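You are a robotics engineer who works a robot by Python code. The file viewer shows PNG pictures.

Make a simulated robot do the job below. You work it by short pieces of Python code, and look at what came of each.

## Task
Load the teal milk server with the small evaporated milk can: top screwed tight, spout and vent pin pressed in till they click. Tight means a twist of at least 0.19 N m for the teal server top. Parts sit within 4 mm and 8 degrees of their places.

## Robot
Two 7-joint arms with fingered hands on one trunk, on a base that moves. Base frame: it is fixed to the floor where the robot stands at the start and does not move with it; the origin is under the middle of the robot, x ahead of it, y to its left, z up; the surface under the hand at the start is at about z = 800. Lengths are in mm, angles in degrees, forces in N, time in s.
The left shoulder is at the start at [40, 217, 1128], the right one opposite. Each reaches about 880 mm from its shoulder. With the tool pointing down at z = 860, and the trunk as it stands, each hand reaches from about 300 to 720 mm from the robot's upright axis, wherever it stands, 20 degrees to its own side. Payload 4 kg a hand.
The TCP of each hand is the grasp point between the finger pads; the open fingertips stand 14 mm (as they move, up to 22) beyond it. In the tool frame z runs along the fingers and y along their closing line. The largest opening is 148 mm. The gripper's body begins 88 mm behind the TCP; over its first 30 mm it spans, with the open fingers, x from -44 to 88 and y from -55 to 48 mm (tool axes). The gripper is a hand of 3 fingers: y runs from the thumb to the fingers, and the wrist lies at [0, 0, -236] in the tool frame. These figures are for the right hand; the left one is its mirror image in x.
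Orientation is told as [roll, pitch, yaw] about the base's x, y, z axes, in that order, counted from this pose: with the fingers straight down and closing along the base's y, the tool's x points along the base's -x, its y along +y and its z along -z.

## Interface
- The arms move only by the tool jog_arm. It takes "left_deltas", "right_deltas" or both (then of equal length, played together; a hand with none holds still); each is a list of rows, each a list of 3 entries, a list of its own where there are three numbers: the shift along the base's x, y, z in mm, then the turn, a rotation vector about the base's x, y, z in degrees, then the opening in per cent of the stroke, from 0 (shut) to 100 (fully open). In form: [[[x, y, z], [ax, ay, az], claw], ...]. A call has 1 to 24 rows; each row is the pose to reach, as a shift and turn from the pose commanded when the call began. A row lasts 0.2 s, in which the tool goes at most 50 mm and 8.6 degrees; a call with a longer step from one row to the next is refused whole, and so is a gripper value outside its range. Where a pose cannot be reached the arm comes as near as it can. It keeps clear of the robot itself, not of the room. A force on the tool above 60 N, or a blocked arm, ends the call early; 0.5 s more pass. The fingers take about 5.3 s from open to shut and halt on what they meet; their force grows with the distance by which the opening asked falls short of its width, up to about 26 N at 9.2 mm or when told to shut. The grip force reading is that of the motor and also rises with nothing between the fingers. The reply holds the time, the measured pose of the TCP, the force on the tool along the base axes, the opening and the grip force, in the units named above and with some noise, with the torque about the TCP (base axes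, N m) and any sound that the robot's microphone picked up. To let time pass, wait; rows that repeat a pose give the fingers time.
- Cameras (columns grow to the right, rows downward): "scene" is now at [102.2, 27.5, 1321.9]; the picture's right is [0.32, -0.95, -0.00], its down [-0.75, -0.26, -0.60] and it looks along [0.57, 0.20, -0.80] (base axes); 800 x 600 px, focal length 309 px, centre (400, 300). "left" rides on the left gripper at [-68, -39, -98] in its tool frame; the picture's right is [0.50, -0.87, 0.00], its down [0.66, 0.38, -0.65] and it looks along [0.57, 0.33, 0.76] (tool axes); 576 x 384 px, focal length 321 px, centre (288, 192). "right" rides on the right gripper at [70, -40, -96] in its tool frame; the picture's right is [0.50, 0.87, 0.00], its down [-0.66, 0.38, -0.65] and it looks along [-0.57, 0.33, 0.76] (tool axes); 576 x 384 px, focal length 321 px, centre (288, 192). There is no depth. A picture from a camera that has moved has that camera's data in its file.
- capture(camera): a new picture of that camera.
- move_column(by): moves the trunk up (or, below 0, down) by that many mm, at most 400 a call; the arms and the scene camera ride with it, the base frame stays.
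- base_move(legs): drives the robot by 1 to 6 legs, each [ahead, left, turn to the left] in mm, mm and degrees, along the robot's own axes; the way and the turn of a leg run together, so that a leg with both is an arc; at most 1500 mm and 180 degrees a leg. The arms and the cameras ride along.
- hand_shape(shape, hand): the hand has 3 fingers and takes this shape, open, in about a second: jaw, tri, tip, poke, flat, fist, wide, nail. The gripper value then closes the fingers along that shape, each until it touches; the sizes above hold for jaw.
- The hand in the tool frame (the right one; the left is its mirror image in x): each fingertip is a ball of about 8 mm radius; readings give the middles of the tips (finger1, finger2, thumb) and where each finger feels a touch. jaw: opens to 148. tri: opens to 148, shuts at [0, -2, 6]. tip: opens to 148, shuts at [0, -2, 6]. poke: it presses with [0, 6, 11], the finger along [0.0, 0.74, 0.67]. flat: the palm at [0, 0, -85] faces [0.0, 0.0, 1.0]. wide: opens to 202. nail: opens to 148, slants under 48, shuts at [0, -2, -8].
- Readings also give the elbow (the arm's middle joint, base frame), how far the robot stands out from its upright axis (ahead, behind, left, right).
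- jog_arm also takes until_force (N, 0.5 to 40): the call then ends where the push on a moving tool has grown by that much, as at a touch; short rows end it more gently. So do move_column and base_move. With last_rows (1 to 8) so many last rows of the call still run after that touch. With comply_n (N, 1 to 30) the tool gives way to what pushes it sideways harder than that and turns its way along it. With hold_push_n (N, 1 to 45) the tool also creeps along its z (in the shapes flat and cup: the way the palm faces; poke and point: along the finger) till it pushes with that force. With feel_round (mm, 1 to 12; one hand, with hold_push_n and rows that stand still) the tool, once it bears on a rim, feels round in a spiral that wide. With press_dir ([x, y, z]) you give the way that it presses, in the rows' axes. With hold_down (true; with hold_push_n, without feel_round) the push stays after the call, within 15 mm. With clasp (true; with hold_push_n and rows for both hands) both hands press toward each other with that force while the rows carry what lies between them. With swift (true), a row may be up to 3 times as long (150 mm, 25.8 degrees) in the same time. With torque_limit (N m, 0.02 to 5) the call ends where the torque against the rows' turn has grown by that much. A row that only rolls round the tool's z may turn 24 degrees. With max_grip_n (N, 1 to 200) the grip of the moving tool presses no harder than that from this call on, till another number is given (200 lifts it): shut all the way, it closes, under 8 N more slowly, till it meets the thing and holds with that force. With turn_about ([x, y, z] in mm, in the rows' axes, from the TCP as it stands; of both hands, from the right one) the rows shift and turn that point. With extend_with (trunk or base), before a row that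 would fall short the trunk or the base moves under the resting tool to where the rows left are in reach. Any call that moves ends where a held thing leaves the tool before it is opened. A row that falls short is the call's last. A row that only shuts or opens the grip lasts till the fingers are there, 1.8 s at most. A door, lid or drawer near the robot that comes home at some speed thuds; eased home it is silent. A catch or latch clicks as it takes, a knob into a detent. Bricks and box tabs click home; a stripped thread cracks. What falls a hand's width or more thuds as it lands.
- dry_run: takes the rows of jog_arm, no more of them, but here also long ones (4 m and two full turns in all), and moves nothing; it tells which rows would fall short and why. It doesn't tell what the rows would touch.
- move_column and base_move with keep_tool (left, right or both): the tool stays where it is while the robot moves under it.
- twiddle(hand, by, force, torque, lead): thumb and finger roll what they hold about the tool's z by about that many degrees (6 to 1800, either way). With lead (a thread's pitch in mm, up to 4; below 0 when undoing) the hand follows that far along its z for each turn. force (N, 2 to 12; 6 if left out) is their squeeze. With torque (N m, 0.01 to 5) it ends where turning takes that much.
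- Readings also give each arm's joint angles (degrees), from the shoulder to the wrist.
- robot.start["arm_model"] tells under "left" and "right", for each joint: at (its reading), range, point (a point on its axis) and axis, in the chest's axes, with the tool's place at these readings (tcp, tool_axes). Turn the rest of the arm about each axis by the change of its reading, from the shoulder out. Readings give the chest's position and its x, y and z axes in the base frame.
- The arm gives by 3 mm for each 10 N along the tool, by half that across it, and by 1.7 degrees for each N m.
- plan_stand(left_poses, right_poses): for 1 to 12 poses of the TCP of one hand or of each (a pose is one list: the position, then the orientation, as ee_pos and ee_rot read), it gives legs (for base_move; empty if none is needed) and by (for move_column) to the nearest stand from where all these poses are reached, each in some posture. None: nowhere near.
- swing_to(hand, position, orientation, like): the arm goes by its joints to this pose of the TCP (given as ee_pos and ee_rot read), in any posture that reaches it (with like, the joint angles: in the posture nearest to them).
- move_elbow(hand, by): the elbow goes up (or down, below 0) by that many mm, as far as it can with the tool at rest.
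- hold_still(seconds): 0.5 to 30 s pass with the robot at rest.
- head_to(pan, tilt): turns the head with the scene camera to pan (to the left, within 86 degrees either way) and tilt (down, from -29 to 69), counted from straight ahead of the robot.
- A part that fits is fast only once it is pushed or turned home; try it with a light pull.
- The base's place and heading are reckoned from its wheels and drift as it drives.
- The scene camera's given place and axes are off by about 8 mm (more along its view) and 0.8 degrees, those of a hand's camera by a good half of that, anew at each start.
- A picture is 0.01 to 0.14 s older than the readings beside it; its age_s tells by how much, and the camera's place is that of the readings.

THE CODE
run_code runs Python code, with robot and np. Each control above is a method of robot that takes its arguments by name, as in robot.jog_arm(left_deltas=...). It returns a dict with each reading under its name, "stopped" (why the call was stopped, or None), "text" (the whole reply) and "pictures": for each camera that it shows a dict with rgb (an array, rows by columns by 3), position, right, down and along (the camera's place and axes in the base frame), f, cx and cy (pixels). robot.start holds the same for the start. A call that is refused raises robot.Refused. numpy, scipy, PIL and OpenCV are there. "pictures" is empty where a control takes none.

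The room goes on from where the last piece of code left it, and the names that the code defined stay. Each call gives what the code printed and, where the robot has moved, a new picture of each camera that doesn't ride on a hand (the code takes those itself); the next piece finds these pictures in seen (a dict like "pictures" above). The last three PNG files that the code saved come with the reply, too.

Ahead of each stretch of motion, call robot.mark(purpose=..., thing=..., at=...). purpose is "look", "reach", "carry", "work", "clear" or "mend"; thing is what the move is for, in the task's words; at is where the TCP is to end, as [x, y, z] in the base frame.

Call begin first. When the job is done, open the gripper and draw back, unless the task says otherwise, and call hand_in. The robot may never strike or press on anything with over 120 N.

Request:
begin()

```text
The code runs in /workdir/runs/start0.
time: 0.0
left_ee_pos: [366.8, 264.7, 1086.7]
left_ee_rot: [-0.1, 0.1, 0.0]
left_contact_force: [-0.7, 0.3, 0.1]
left_moment: [-0.02, 0.0, -0.01]
left_gripper_width: 147.8
left_gripper_force: 0.0
left_shape: jaw
left_fingertips: [[-71.2, 41.2, 5.4], [71.9, 40.3, 6.1], [0.0, -82.3, 5.6]]
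left_joint angles: [114.3, 55.6, -80.6, 120.3, -114.1, 137.0, -71.5]
left_elbow: [247.7, 501.0, 1229.1]
right_ee_pos: [445.7, -74.4, 1065.6]
right_ee_rot: [0.0, 0.1, -0.1]
right_contact_force: [0.3, -0.9, -0.3]
right_moment: [-0.02, -0.03, 0.04]
right_gripper_width: 147.9
right_gripper_force: 0.0
right_shape: jaw
right_fingertips: [[70.8, 40.8, 5.7], [-70.8, 41.0, 5.8], [-0.3, -82.3, 5.2]]
right_joint angles: [108.9, 24.1, -83.2, 101.1, -113.9, 125.0, 126.2]
right_elbow: [365.6, -339.9, 1242.8]
trunk travel left (down, up): [-298.0, 207.0]
robot x, y, heading: [1.4, 3.2, 0.0]
stands out: [529.0, 276.0, 571.0, 399.0]
chest position: [4.8, 1.6, 1127.0]
chest axes: [[1.0, 0.0, -0.0042], [0.0, 1.0, -0.0009], [0.0042, 0.0009, 1.0]]
head pan, tilt: [18.9, 52.5]
at 0 s; pictures: scene
```

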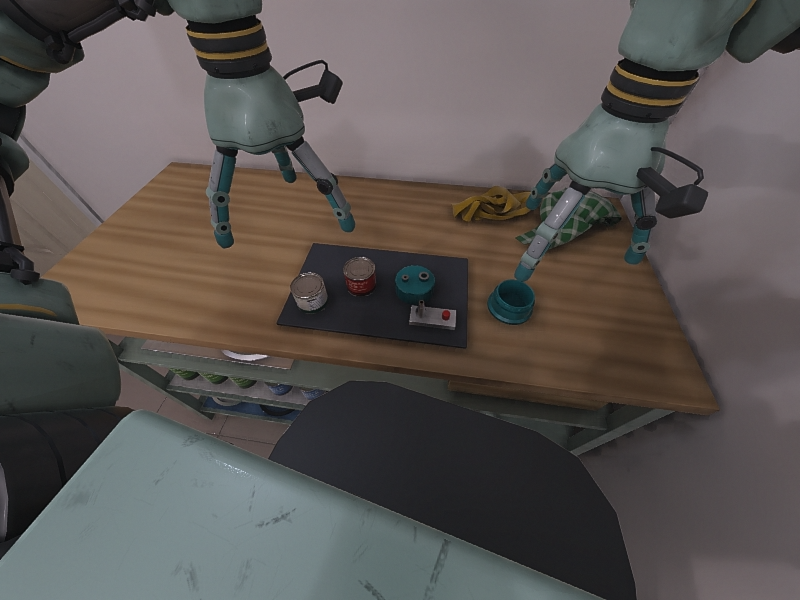

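```python
from PIL import Image
import json
print(robot.start.keys())
print(robot.start["arm_model"])
P={}
for c in ["scene","left","right"]:
    r=robot.capture(camera=c)
    p=r["pictures"][c]; P[c]=p
    print(c,{k:v for k,v in p.items() if k!="rgb"})
im=Image.fromarray(P["scene"]["rgb"]).crop((270,220,560,360)).resize((1450,700),Image.LANCZOS); im.save("a.png")
Image.fromarray(P["left"]["rgb"]).resize((1152,768),Image.LANCZOS).save("l.png")
Image.fromarray(P["right"]["rgb"]).resize((1152,768),Image.LANCZOS).save("r.png")
```

```text
dict_keys(['stopped', 'text', 'time', 'left_ee_pos', 'left_ee_rot', 'left_contact_force', 'left_moment', 'left_gripper_width', 'left_gripper_force', 'left_shape', 'left_fingertips', 'left_joint angles', 'left_elbow', 'right_ee_pos', 'right_ee_rot', 'right_contact_force', 'right_moment', 'right_gripper_width', 'right_gripper_force', 'right_shape', 'right_fingertips', 'right_joint angles', 'right_elbow', 'trunk travel left (down, up)', 'robot x, y, heading', 'stands out', 'chest position', 'chest axes', 'head pan, tilt', 'pictures', 'arm_model'])
{'left': {'at': [114.33, 55.63, -80.61, 120.34, -114.06, 137.02, -71.55], 'range': [[-66.0, 170.0], [-23.0, 147.0], [-147.0, 147.0], [2.0, 144.0], [-164.0, 164.0], [-164.0, 164.0], [-172.0, 172.0]], 'point': [[35.2, 145.4, 1.1], [35.2, 215.5, 1.2], [91.5, 305.9, 27.0], [243.0, 500.2, 101.8], [295.1, 433.3, 142.1], [355.8, 263.7, 198.9], [356.1, 263.7, 143.9]], 'axis': [[0.0, -1.0, -0.0009], [-0.4158, -0.0008, 0.9094], [-0.5134, -0.8252, -0.2355], [0.5328, -0.0913, -0.8413], [-0.3214, 0.8978, -0.301], [0.2701, 0.8219, 0.5015], [-0.0065, 0.0005, 1.0]], 'slides': [False, False, False, False, False, False, False], 'tcp': [357.3, 263.6, -36.8], 'tool_axes': [[-1.0, -0.0009, -0.0065], [-0.0009, 1.0, -0.0005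], [0.0065, -0.0005, -1.0]]}, 'right': {'at': [108.93, 24.05, -83.23, 101.08, -113.9, 124.99, 126.19], 'range': [[-66.0, 170.0], [-23.0, 147.0], [-147.0, 147.0], [2.0, 144.0], [-164.0, 164.0], [-164.0, 164.0], [-172.0, 172.0]], 'point': [[35.2, -147.5, 0.8], [35.2, -217.6, 0.8], [129.8, -262.3, 33.6], [360.6, -339.3, 117.5], [403.3, -260.1, 144.0], [435.6, -77.2, 178.6], [436.0, -77.1, 123.6]], 'axis': [[0.0, -1.0, -0.0009], [0.3283, 0.0009, -0.9446], [0.8625, -0.4079, 0.2995], [-0.3714, -0.1085, 0.9221], [0.1714, 0.9681, 0.183], [-0.5063, 0.7012, -0.502], [0.0065, 0.0022, -1.0]], 'slides': [False, False, False, False, False, False, False], 'tcp': [437.2, -76.7, -57.1], 'tool_axes': [[-1.0, 0.0025, -0.0065], [0.0024, 1.0, 0.0022], [0.0065, 0.0022, -1.0]]}}
scene {'position': array([ 102.2,   27.5, 1321.9]), 'right': array([ 3.245e-01, -9.459e-01, -5.000e-04]), 'down': array([-0.7532, -0.2581, -0.605 ]), 'along': array([ 0.5722,  0.1967, -0.7962]), 'f': 308.9, 'cx': 400.0, 'cy': 300.0, 'age_s': 0.047}
left {'position': array([ 434.6,  225.6, 1183.5]), 'right': array([-0.4977, -0.8674,  0.0023]), 'down': array([-0.6555,  0.3778,  0.6538]), 'along': array([-0.568 ,  0.3238, -0.7567]), 'f': 320.8, 'cx': 288.0, 'cy': 192.0, 'age_s': 0.051}
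right {'position': array([ 375.2, -115.1, 1161.1]), 'right': array([-4.982e-01,  8.670e-01,  2.000e-04]), 'down': array([0.6573, 0.3774, 0.6524]), 'along': array([ 0.5656,  0.325 , -0.758 ]), 'f': 320.8, 'cx': 288.0, 'cy': 192.0, 'age_s': 0.034}
at 0 s; pictures: a.png, l.png, r.png
```

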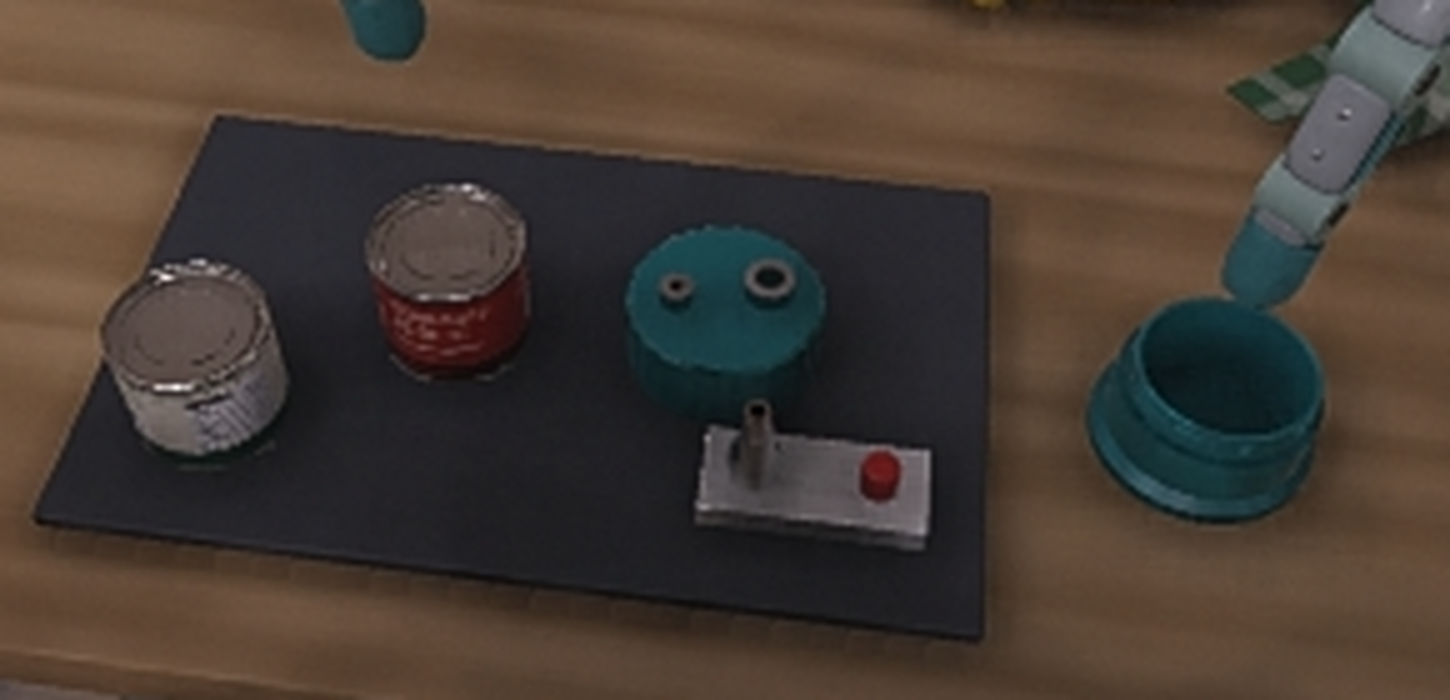

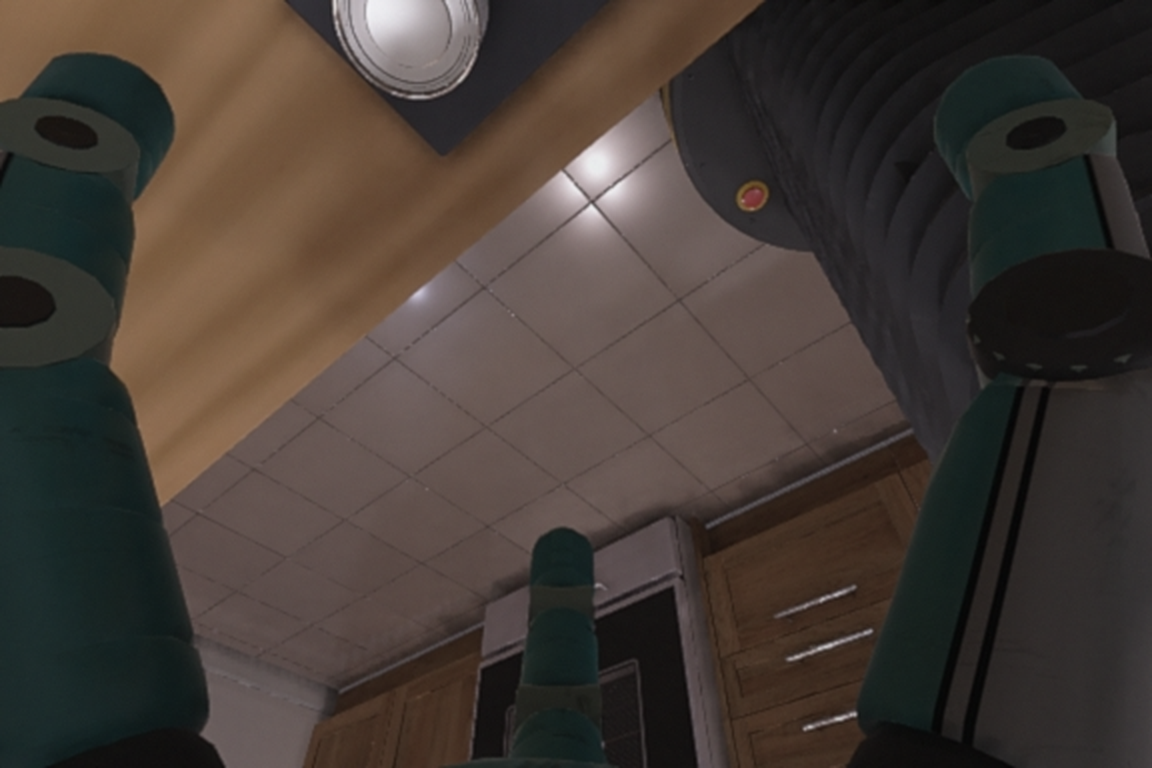

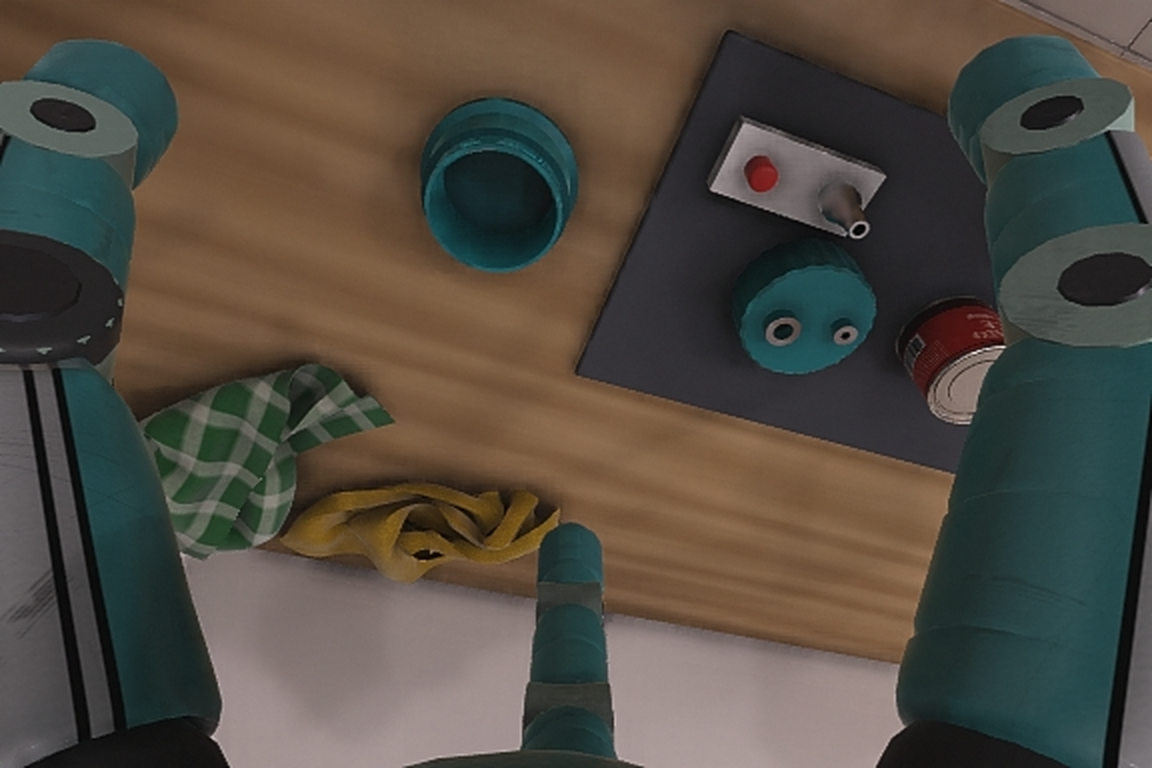

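```python
import cv2
from scipy.spatial.transform import Rotation as Rot
def avg(c,n=8):
    acc=0
    for i in range(n):
        p=robot.capture(camera=c)["pictures"][c]; acc=acc+p["rgb"].astype(float)
    p=dict(p); p["rgb"]=np.clip(acc/n+0.5,0,255).astype(np.uint8); return p
def zoom(p,box,s,name,gamma=1.0,grid=None):
    x0,y0,x1,y1=box
    a=p["rgb"][y0:y1,x0:x1]
    a=(255*(a/255.)**gamma).astype(np.uint8)
    a=cv2.resize(a,None,fx=s,fy=s,interpolation=cv2.INTER_CUBIC)
    if grid:
        for x in range((x0//grid+1)*grid,x1,grid):
            X=int((x-x0)*s); cv2.line(a,(X,0),(X,10),(255,255,0),1); cv2.putText(a,str(x),(X+2,20),0,0.4,(255,255,0),1)
        for y in range((y0//grid+1)*grid,y1,grid):
            Y=int((y-y0)*s); cv2.line(a,(0,Y),(10,Y),(255,255,0),1); cv2.putText(a,str(y),(12,Y+4),0,0.4,(255,255,0),1)
    if name: Image.fromarray(a).save(name)
    return a
def ray(p,u,v):
    d=p["along"]+p["right"]*(u-p["cx"])/p["f"]+p["down"]*(v-p["cy"])/p["f"]; return d/np.linalg.norm(d)
def onz(p,u,v,z):
    d=ray(p,u,v); return p["position"]+d*(z-p["position"][2])/d[2]
def proj(p,X):
    d=np.asarray(X,float)-p["position"]; z=d@p["along"]
    return np.stack([p["cx"]+p["f"]*(d@p["right"])/z, p["cy"]+p["f"]*(d@p["down"])/z],-1)
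def tri(obs):
    A=np.zeros((3,3));b=np.zeros(3)
    for p,u,v in obs:
        d=ray(p,u,v);M=np.eye(3)-np.outer(d,d);A+=M;b+=M@p["position"]
    X=np.linalg.solve(A,b)
    return X,[np.round(proj(p,X)-[u,v],1) for p,u,v in obs]
S0=avg("scene",16); R0=avg("right",10); L0=avg("left",10)
zoom(S0,(280,245,390,325),12,"a.png",0.8,10)
zoom(S0,(385,255,545,340),9,"b.png",0.7,10)
zoom(R0,(340,45,520,225),6,"c.png",0.7,10)
```

```text
at 0 s; pictures: a.png, b.png, c.png
```

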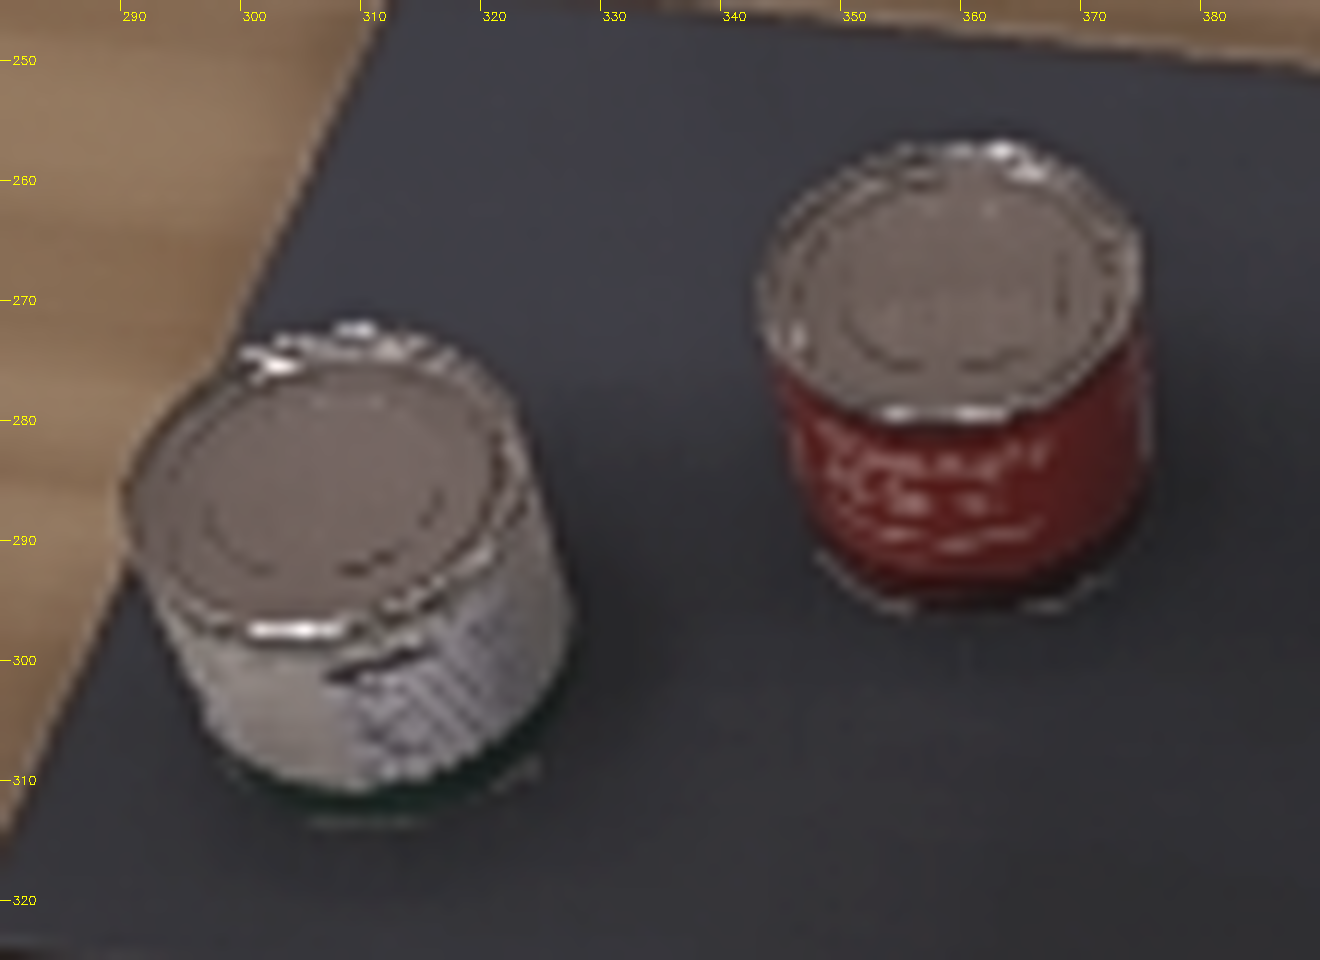

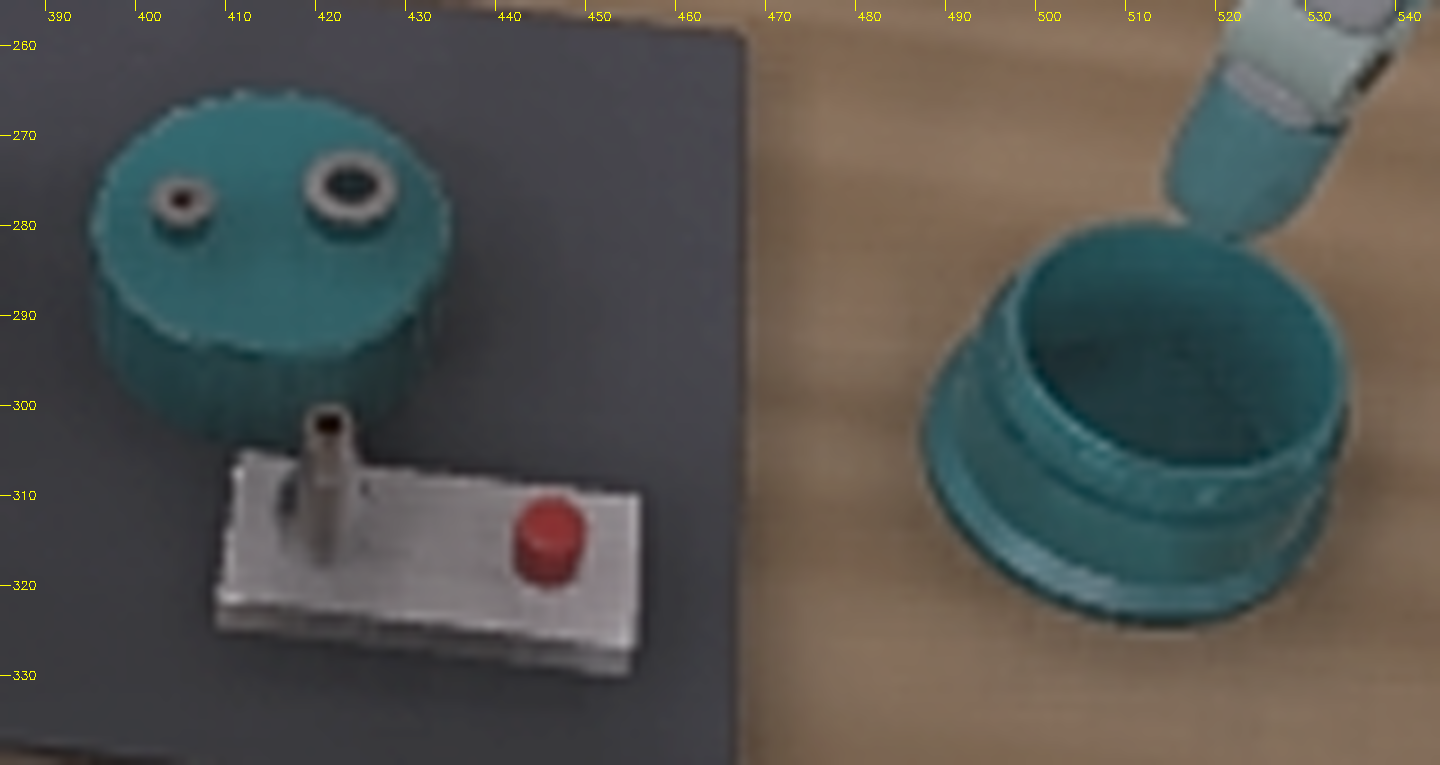

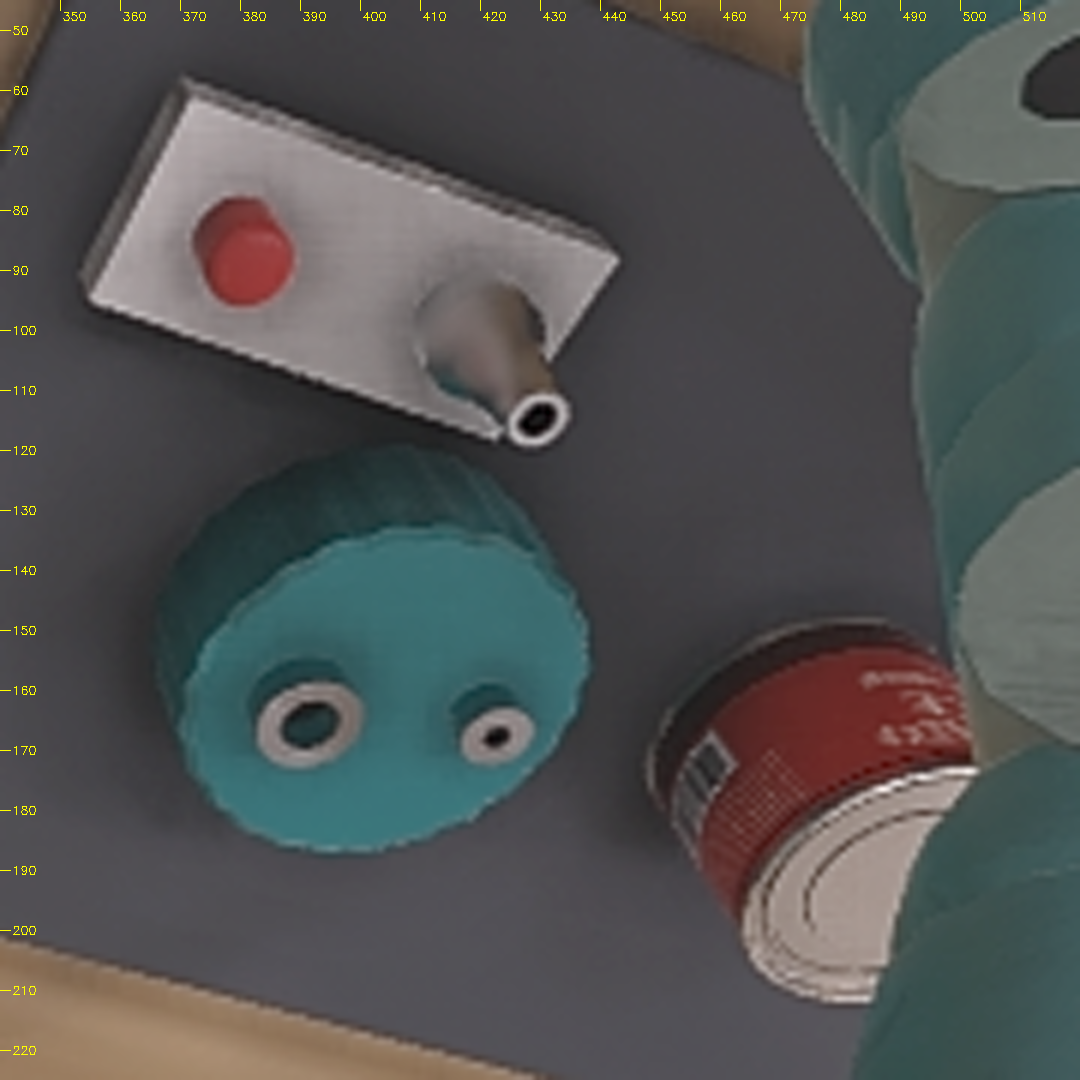

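```python
a=zoom(R0,(440,140,510,215),12,None,0.7); Image.fromarray(a[::-1,::-1]).save("a.png")
zoom(R0,(200,40,300,145),9,"b.png",0.6,10)
zoom(L0,(135,0,310,85),7,"c.png",0.9,10)
def T(*o):
    X,e=tri(o); print(np.round(X,1),e); return X
print("big hole");T((S0,424,275.7),(R0,391.6,165.7))
print("small hole");T((S0,405.2,277.2),(R0,422.8,167.6))
print("spout tip");T((S0,421.5,302.2),(R0,429.7,114.7))
print("pin top");T((S0,446.3,313.3),(R0,381.3,89.6))
print("holder corners");T((S0,456,310),(R0,354.7,95));T((S0,455.5,327),(R0,371.7,61.3));T((S0,409.2,321.7),(R0,443.3,88.3));T((S0,411.7,305.3),(R0,423.3,118.3))
print("mat");T((S0,468,259),(R0,289,187));T((S0,466.5,347.5),(R0,365,15))
T((S0,277,324),(L0,222,77))
print("body rim");T((S0,516,293.5),(R0,246.5,104))
print("white can");print(onz(S0,307,285.5,855),onz(S0,359,268.5,855))
```

```text
big hole
[518.2 116.4 840.9] [array([0.7, 2.4]), array([0.5, 4.1])]
small hole
[500.8 151.6 841.7] [array([0.7, 2.5]), array([0.5, 4.2])]
spout tip
[442.6  99.2 851.8] [array([1.2, 2.9]), array([0.9, 5.4])]
pin top
[452.9  49.7 824.1] [array([1.5, 2.8]), array([1.3, 5.5])]
holder corners
[476.   33.6 811.5] [array([1.5, 2.8]), array([1.4, 5.4])]
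[436.1  25.6 812.4] [array([1.7, 2.7]), array([1.6, 5.6])]
[419.1 114.9 811.5] [array([1.2, 2.6]), array([0.9, 4.8])]
[457.8 122.3 812.4] [array([1.1, 2.6]), array([0.8, 4.6])]
mat
[644.3  41.9 794.4] [array([0.5, 1.8]), array([0.3, 3. ])]
[405.6  -4.9 801.6] [array([2.2, 2.8]), array([2.2, 6.5])]
[343.2 371.6 794.3] [array([1. , 0.1]), array([-0.8,  1.4])]
body rim
[535.7 -71.9 836.8] [array([2.1, 2.8]), array([2.5, 5.9])]
white can
[412.30633033 327.71473743 855.        ] [487.4082058  249.09288399 855.        ]
at 0 s; pictures: a.png, b.png, c.png
```

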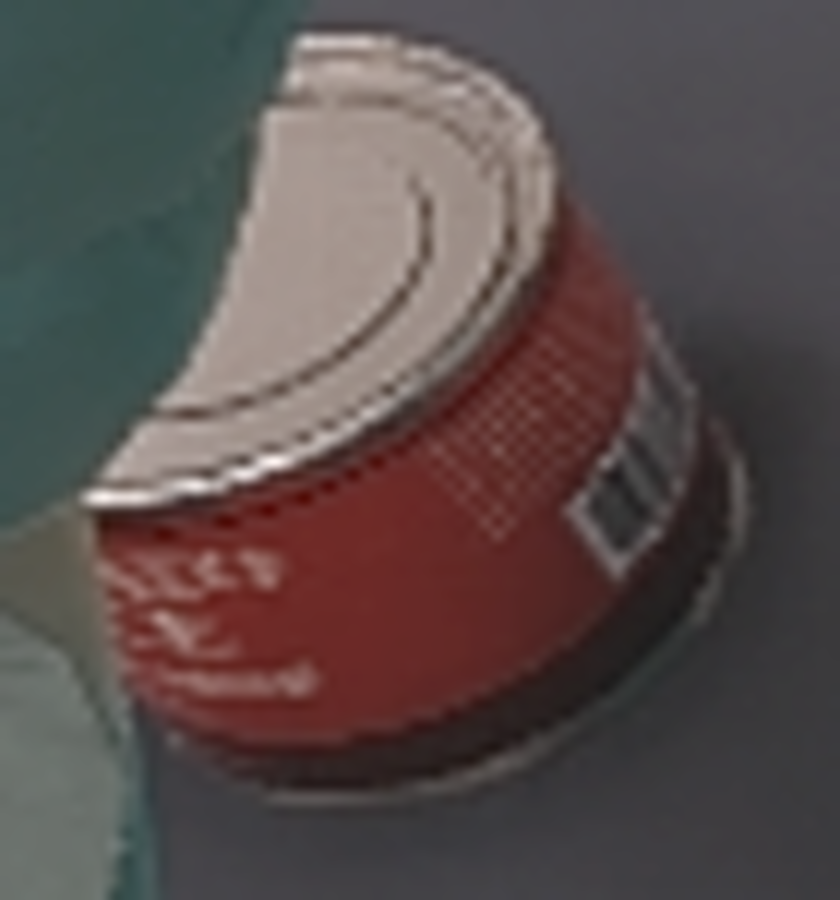

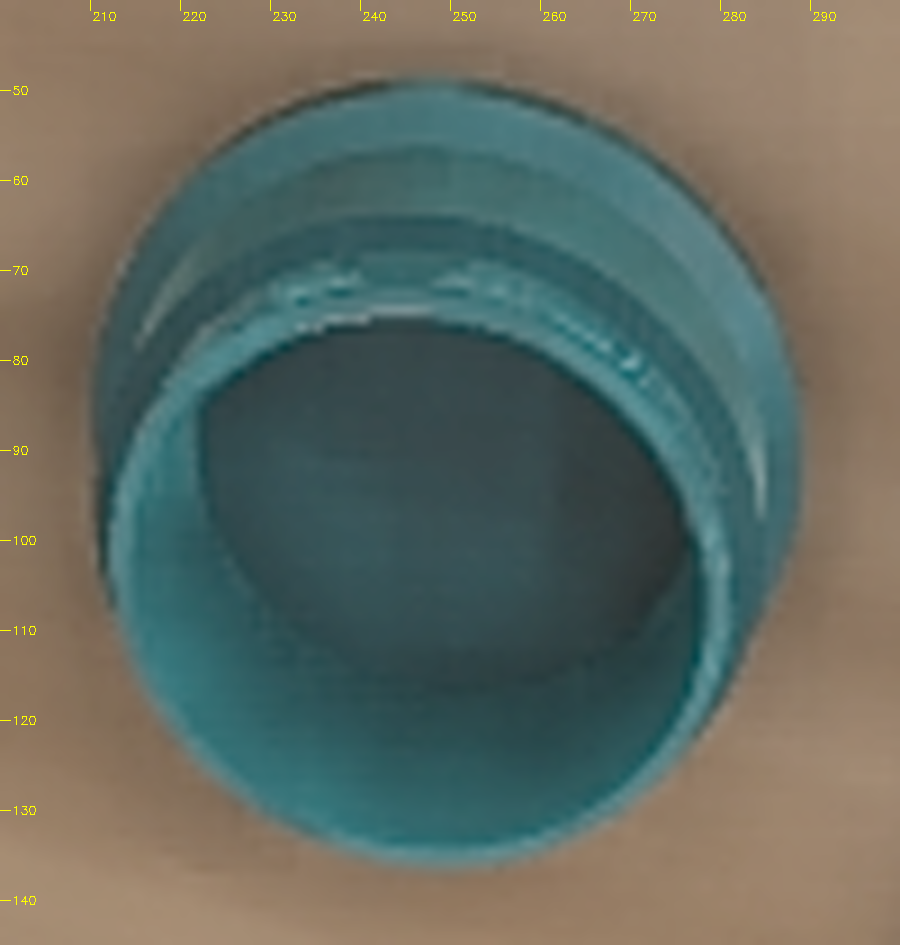

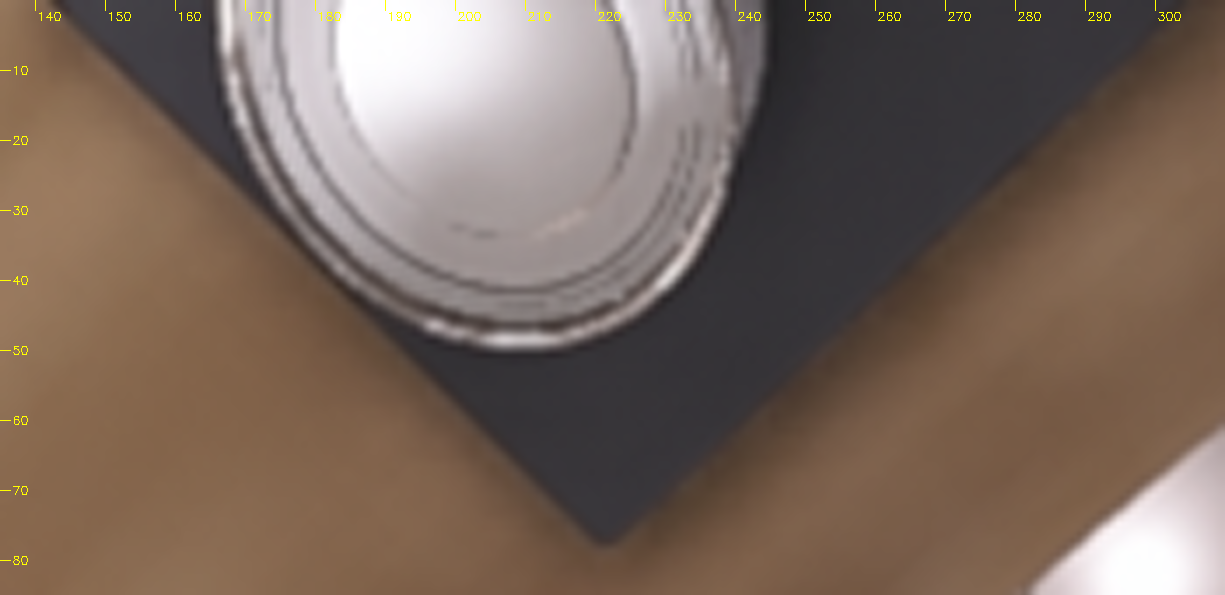

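```python
np.set_printoptions(precision=2,suppress=True)
for uv in [(718,408),(640,250),(450,374),(300,355),(100,327),(170,162),(500,187)]: print(uv,onz(S0,*uv,797))
for uv in [(340,260),(352,275),(455,227),(330,50),(345,90),(380,120),(405,126)]: print("floor",uv,onz(L0,*uv,0),onz(L0,*uv,250))
for uv in [(82,252),(380,2)]: print("edge",onz(L0,*uv,797))
zoom(S0,(0,0,800,600),2,"a.png",0.7,50)
print(robot.plan_stand(right_poses=[[487,249,840,0,0,-14],[487,249,930,0,0,-14],[535,-72,860,0,0,0],[508,133,825,0,0,180],[453,50,820,0,0,0]]))
```

```text
(718, 408) [ 436.91 -424.03  797.  ]
(640, 250) [ 813.1  -345.47  797.  ]
(450, 374) [349.97  17.33 797.  ]
(300, 355) [295.63 292.9  797.  ]
(100, 327) [220.48 703.44 797.  ]
(170, 162) [ 768.45 1042.55  797.  ]
(500, 187) [971.9   13.72 797.  ]
floor (340, 260) [-1074.36   730.01     0.  ] [-755.61  623.46  250.  ]
floor (352, 275) [-1252.48   726.55     0.  ] [-896.1   620.73  250.  ]
floor (455, 227) [-1119.83    75.92     0.  ] [-791.48  107.54  250.  ]
floor (330, 50) [ 46.43 274.27   0.  ] [128.43 263.99 250.  ]
floor (345, 90) [-115.33  286.43    0.  ] [  0.84 273.58 250.  ]
floor (380, 120) [-304.27  212.82    0.  ] [-148.19  215.52  250.  ]
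floor (405, 126) [-382.42  132.18    0.  ] [-209.83  151.92  250.  ]
edge [209.1 803.9 797. ]
edge [325.57 175.32 797.  ]
{'stopped': None, 'text': 'legs: [[0.0, 225.0, 0.0]]\nby: 0.0', 'legs': [[0.0, 225.0, 0.0]], 'by': 0.0, 'pictures': {}}
at 0 s; pictures: scene, a.png
```

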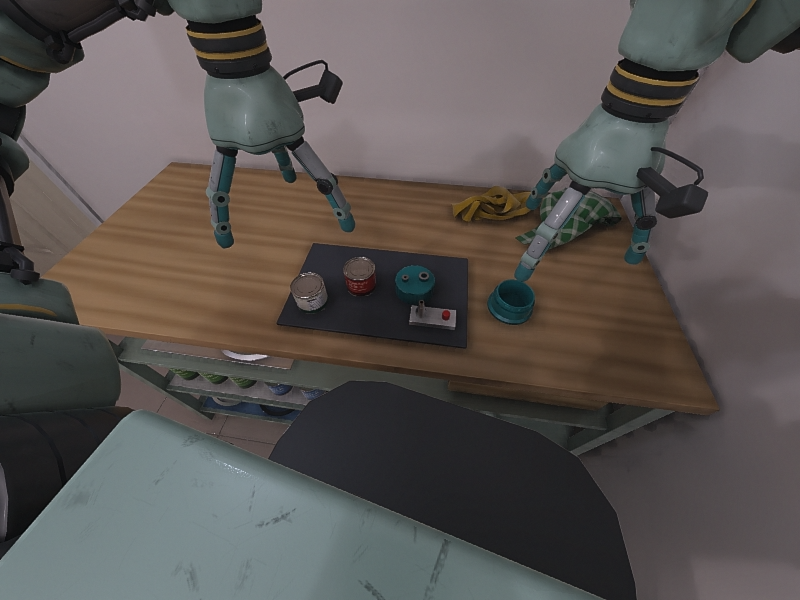

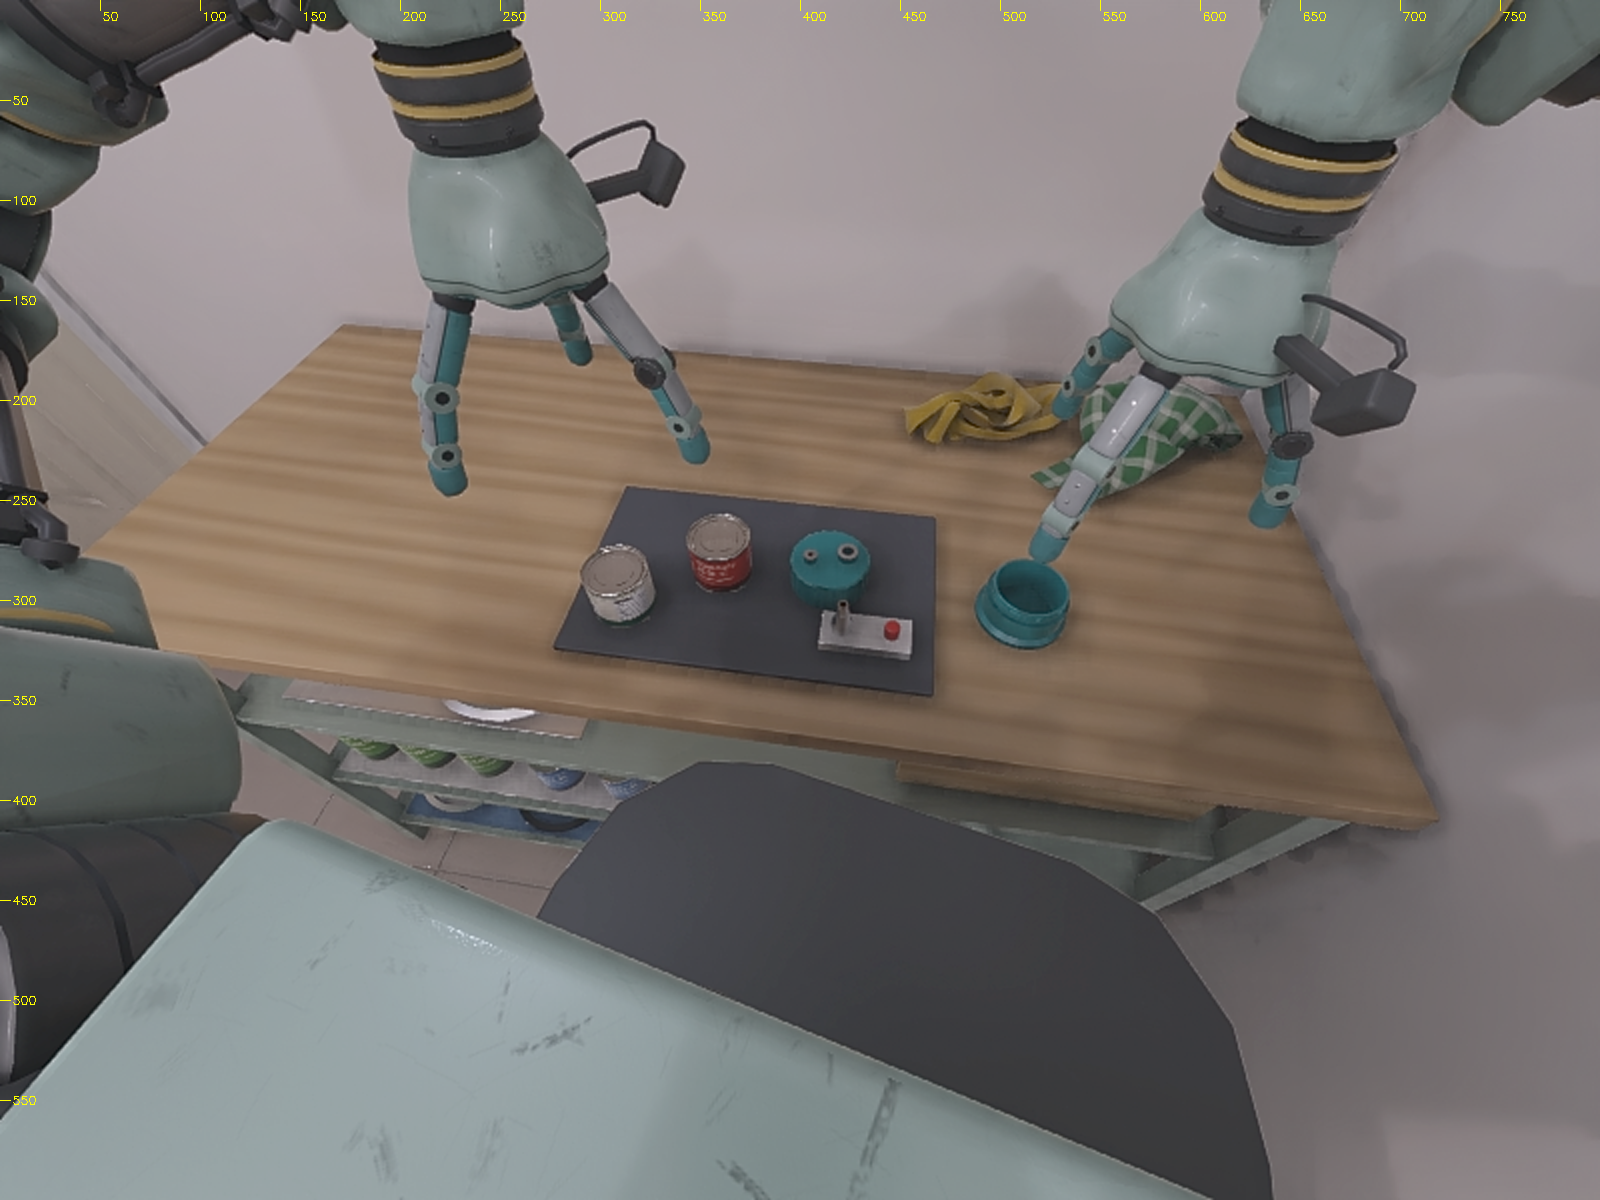

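```python
LAST=robot.start
def show(r,h="right"):
    global LAST; LAST=r
    print("t",r["time"],"stopped:",r["stopped"])
    for k in ["ee_pos","ee_rot","contact_force","moment","gripper_width","gripper_force","fingertips","joint angles"]:
        print("  ",k,r.get(h+"_"+k))
    skip=("time","left_" if h=="right" else "right_","trunk","robot x","stands","chest","head")+tuple(h+"_"+k+":" for k in ["ee_pos","ee_rot","contact_force","moment","gripper_width","gripper_force","fingertips","joint angles","shape","elbow"])
    for l in r["text"].splitlines():
        if not l.startswith(skip): print("  |",l)
    return r
robot.mark(purpose="reach",thing="small evaporated milk can",at=[404,151,1066])
r=robot.base_move(legs=[[-42,225,0]]); LAST=r
print(r["text"])
S1=avg("scene",10); R1=avg("right",10)
zoom(R1,(0,0,576,384),2.5,"a.png",0.75,50)
print(robot.capture(camera="right")["text"])
```

```text
time: 2.3
left_ee_pos: [324.2, 486.5, 1085.2]
left_ee_rot: [-0.4, 0.1, 0.1]
left_contact_force: [0.9, -0.6, 0.6]
left_moment: [-0.01, -0.02, 0.0]
left_gripper_width: 147.8
left_gripper_force: 0.0
left_shape: jaw
left_fingertips: [[-71.2, 41.2, 5.4], [71.9, 40.3, 6.1], [0.0, -82.3, 5.6]]
left_joint angles: [114.4, 55.7, -80.6, 120.3, -114.0, 137.0, -71.6]
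left_elbow: [206.6, 720.9, 1227.7]
right_ee_pos: [403.9, 146.5, 1065.8]
right_ee_rot: [-0.1, 0.1, -0.1]
right_contact_force: [0.1, 0.7, -0.7]
right_moment: [-0.01, -0.05, -0.03]
right_gripper_width: 147.9
right_gripper_force: 0.0
right_shape: jaw
right_fingertips: [[70.8, 40.8, 5.7], [-70.8, 41.0, 5.8], [-0.3, -82.3, 5.2]]
right_joint angles: [109.0, 24.0, -83.3, 101.0, -113.9, 125.0, 126.1]
right_elbow: [321.7, -120.7, 1241.8]
trunk travel left (down, up): [-298.0, 207.0]
robot x, y, heading: [-41.1, 217.0, 0.2]
stands out: [529.0, 276.0, 573.0, 397.0]
chest position: [-36.5, 221.4, 1126.6]
chest axes: [[1.0, 0.0, -0.004], [0.0, 1.0, -0.0023], [0.004, 0.0023, 1.0]]
head pan, tilt: [18.9, 52.5]
taken
at 2 s; pictures: scene, a.png
```

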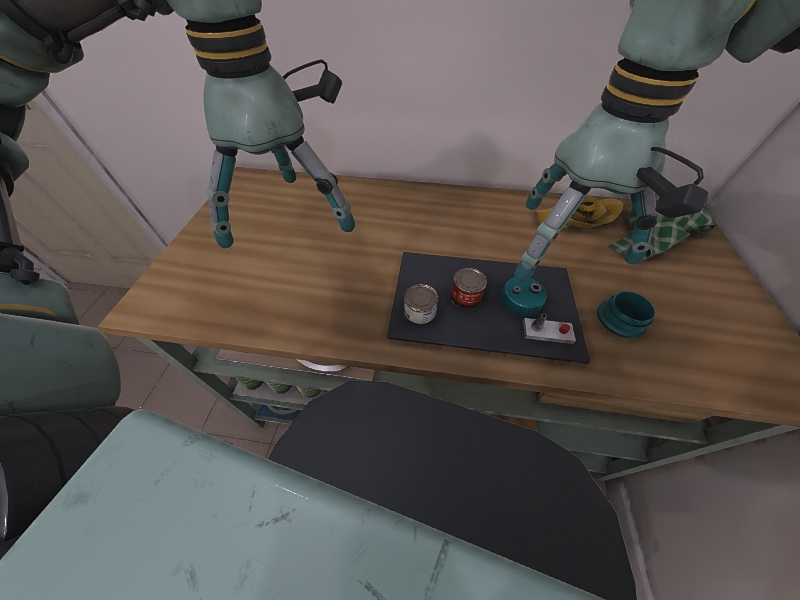

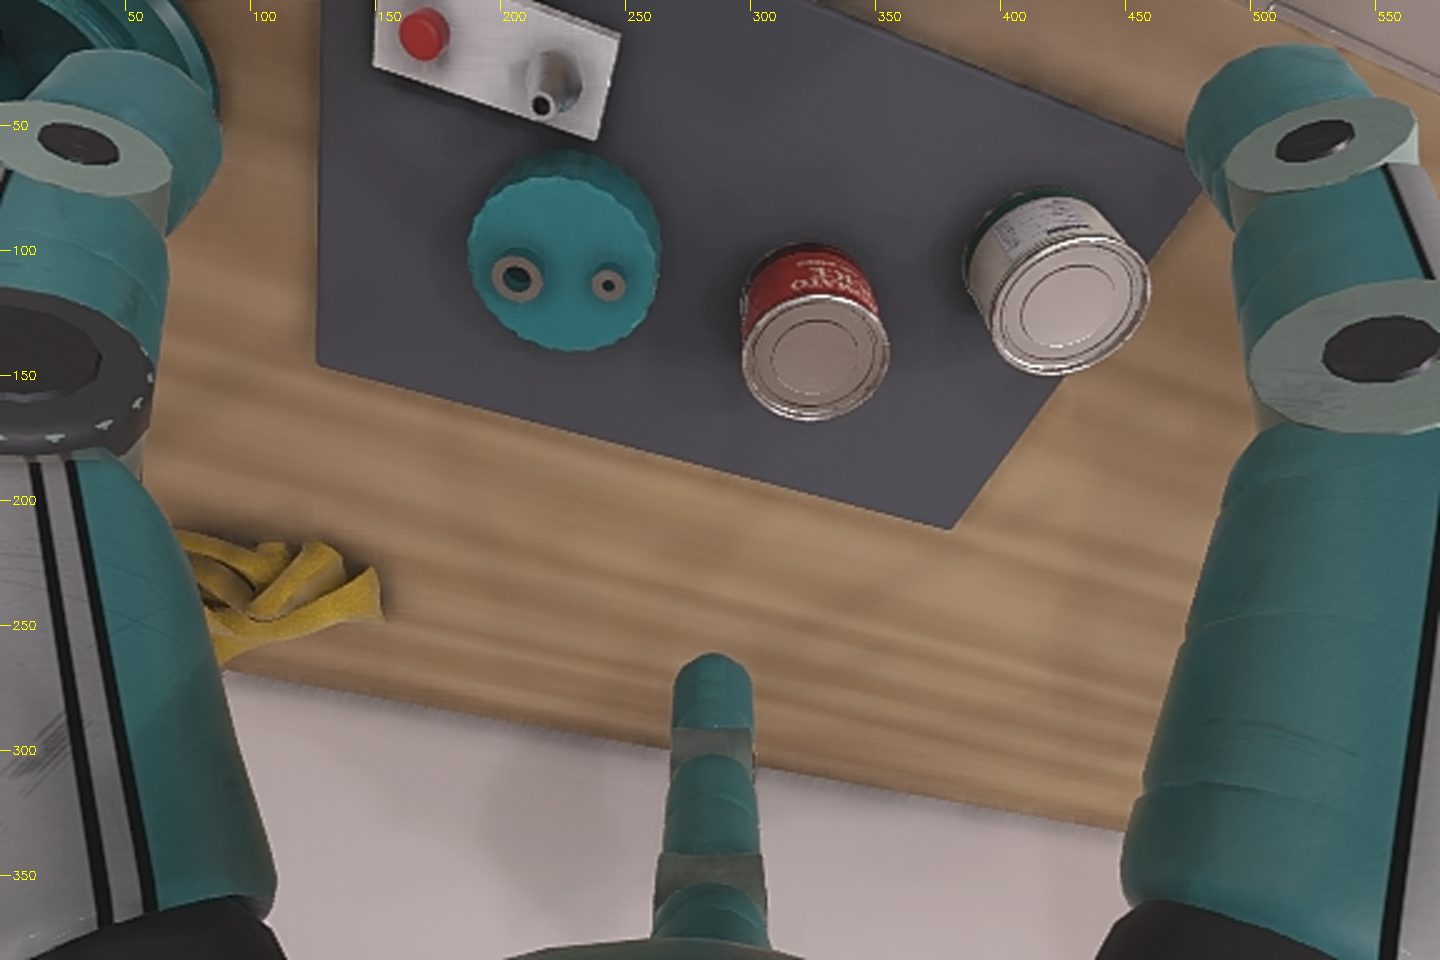

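```python
a=zoom(R1,(285,65,470,175),8,None,0.7); Image.fromarray(a[::-1,::-1]).save("a.png")
zoom(S1,(395,260,495,330),13,"b.png",0.7,10)
zoom(S1,(190,330,400,440),7,"c.png",0.6,10)
```

```text
at 2 s; pictures: a.png, b.png, c.png
```

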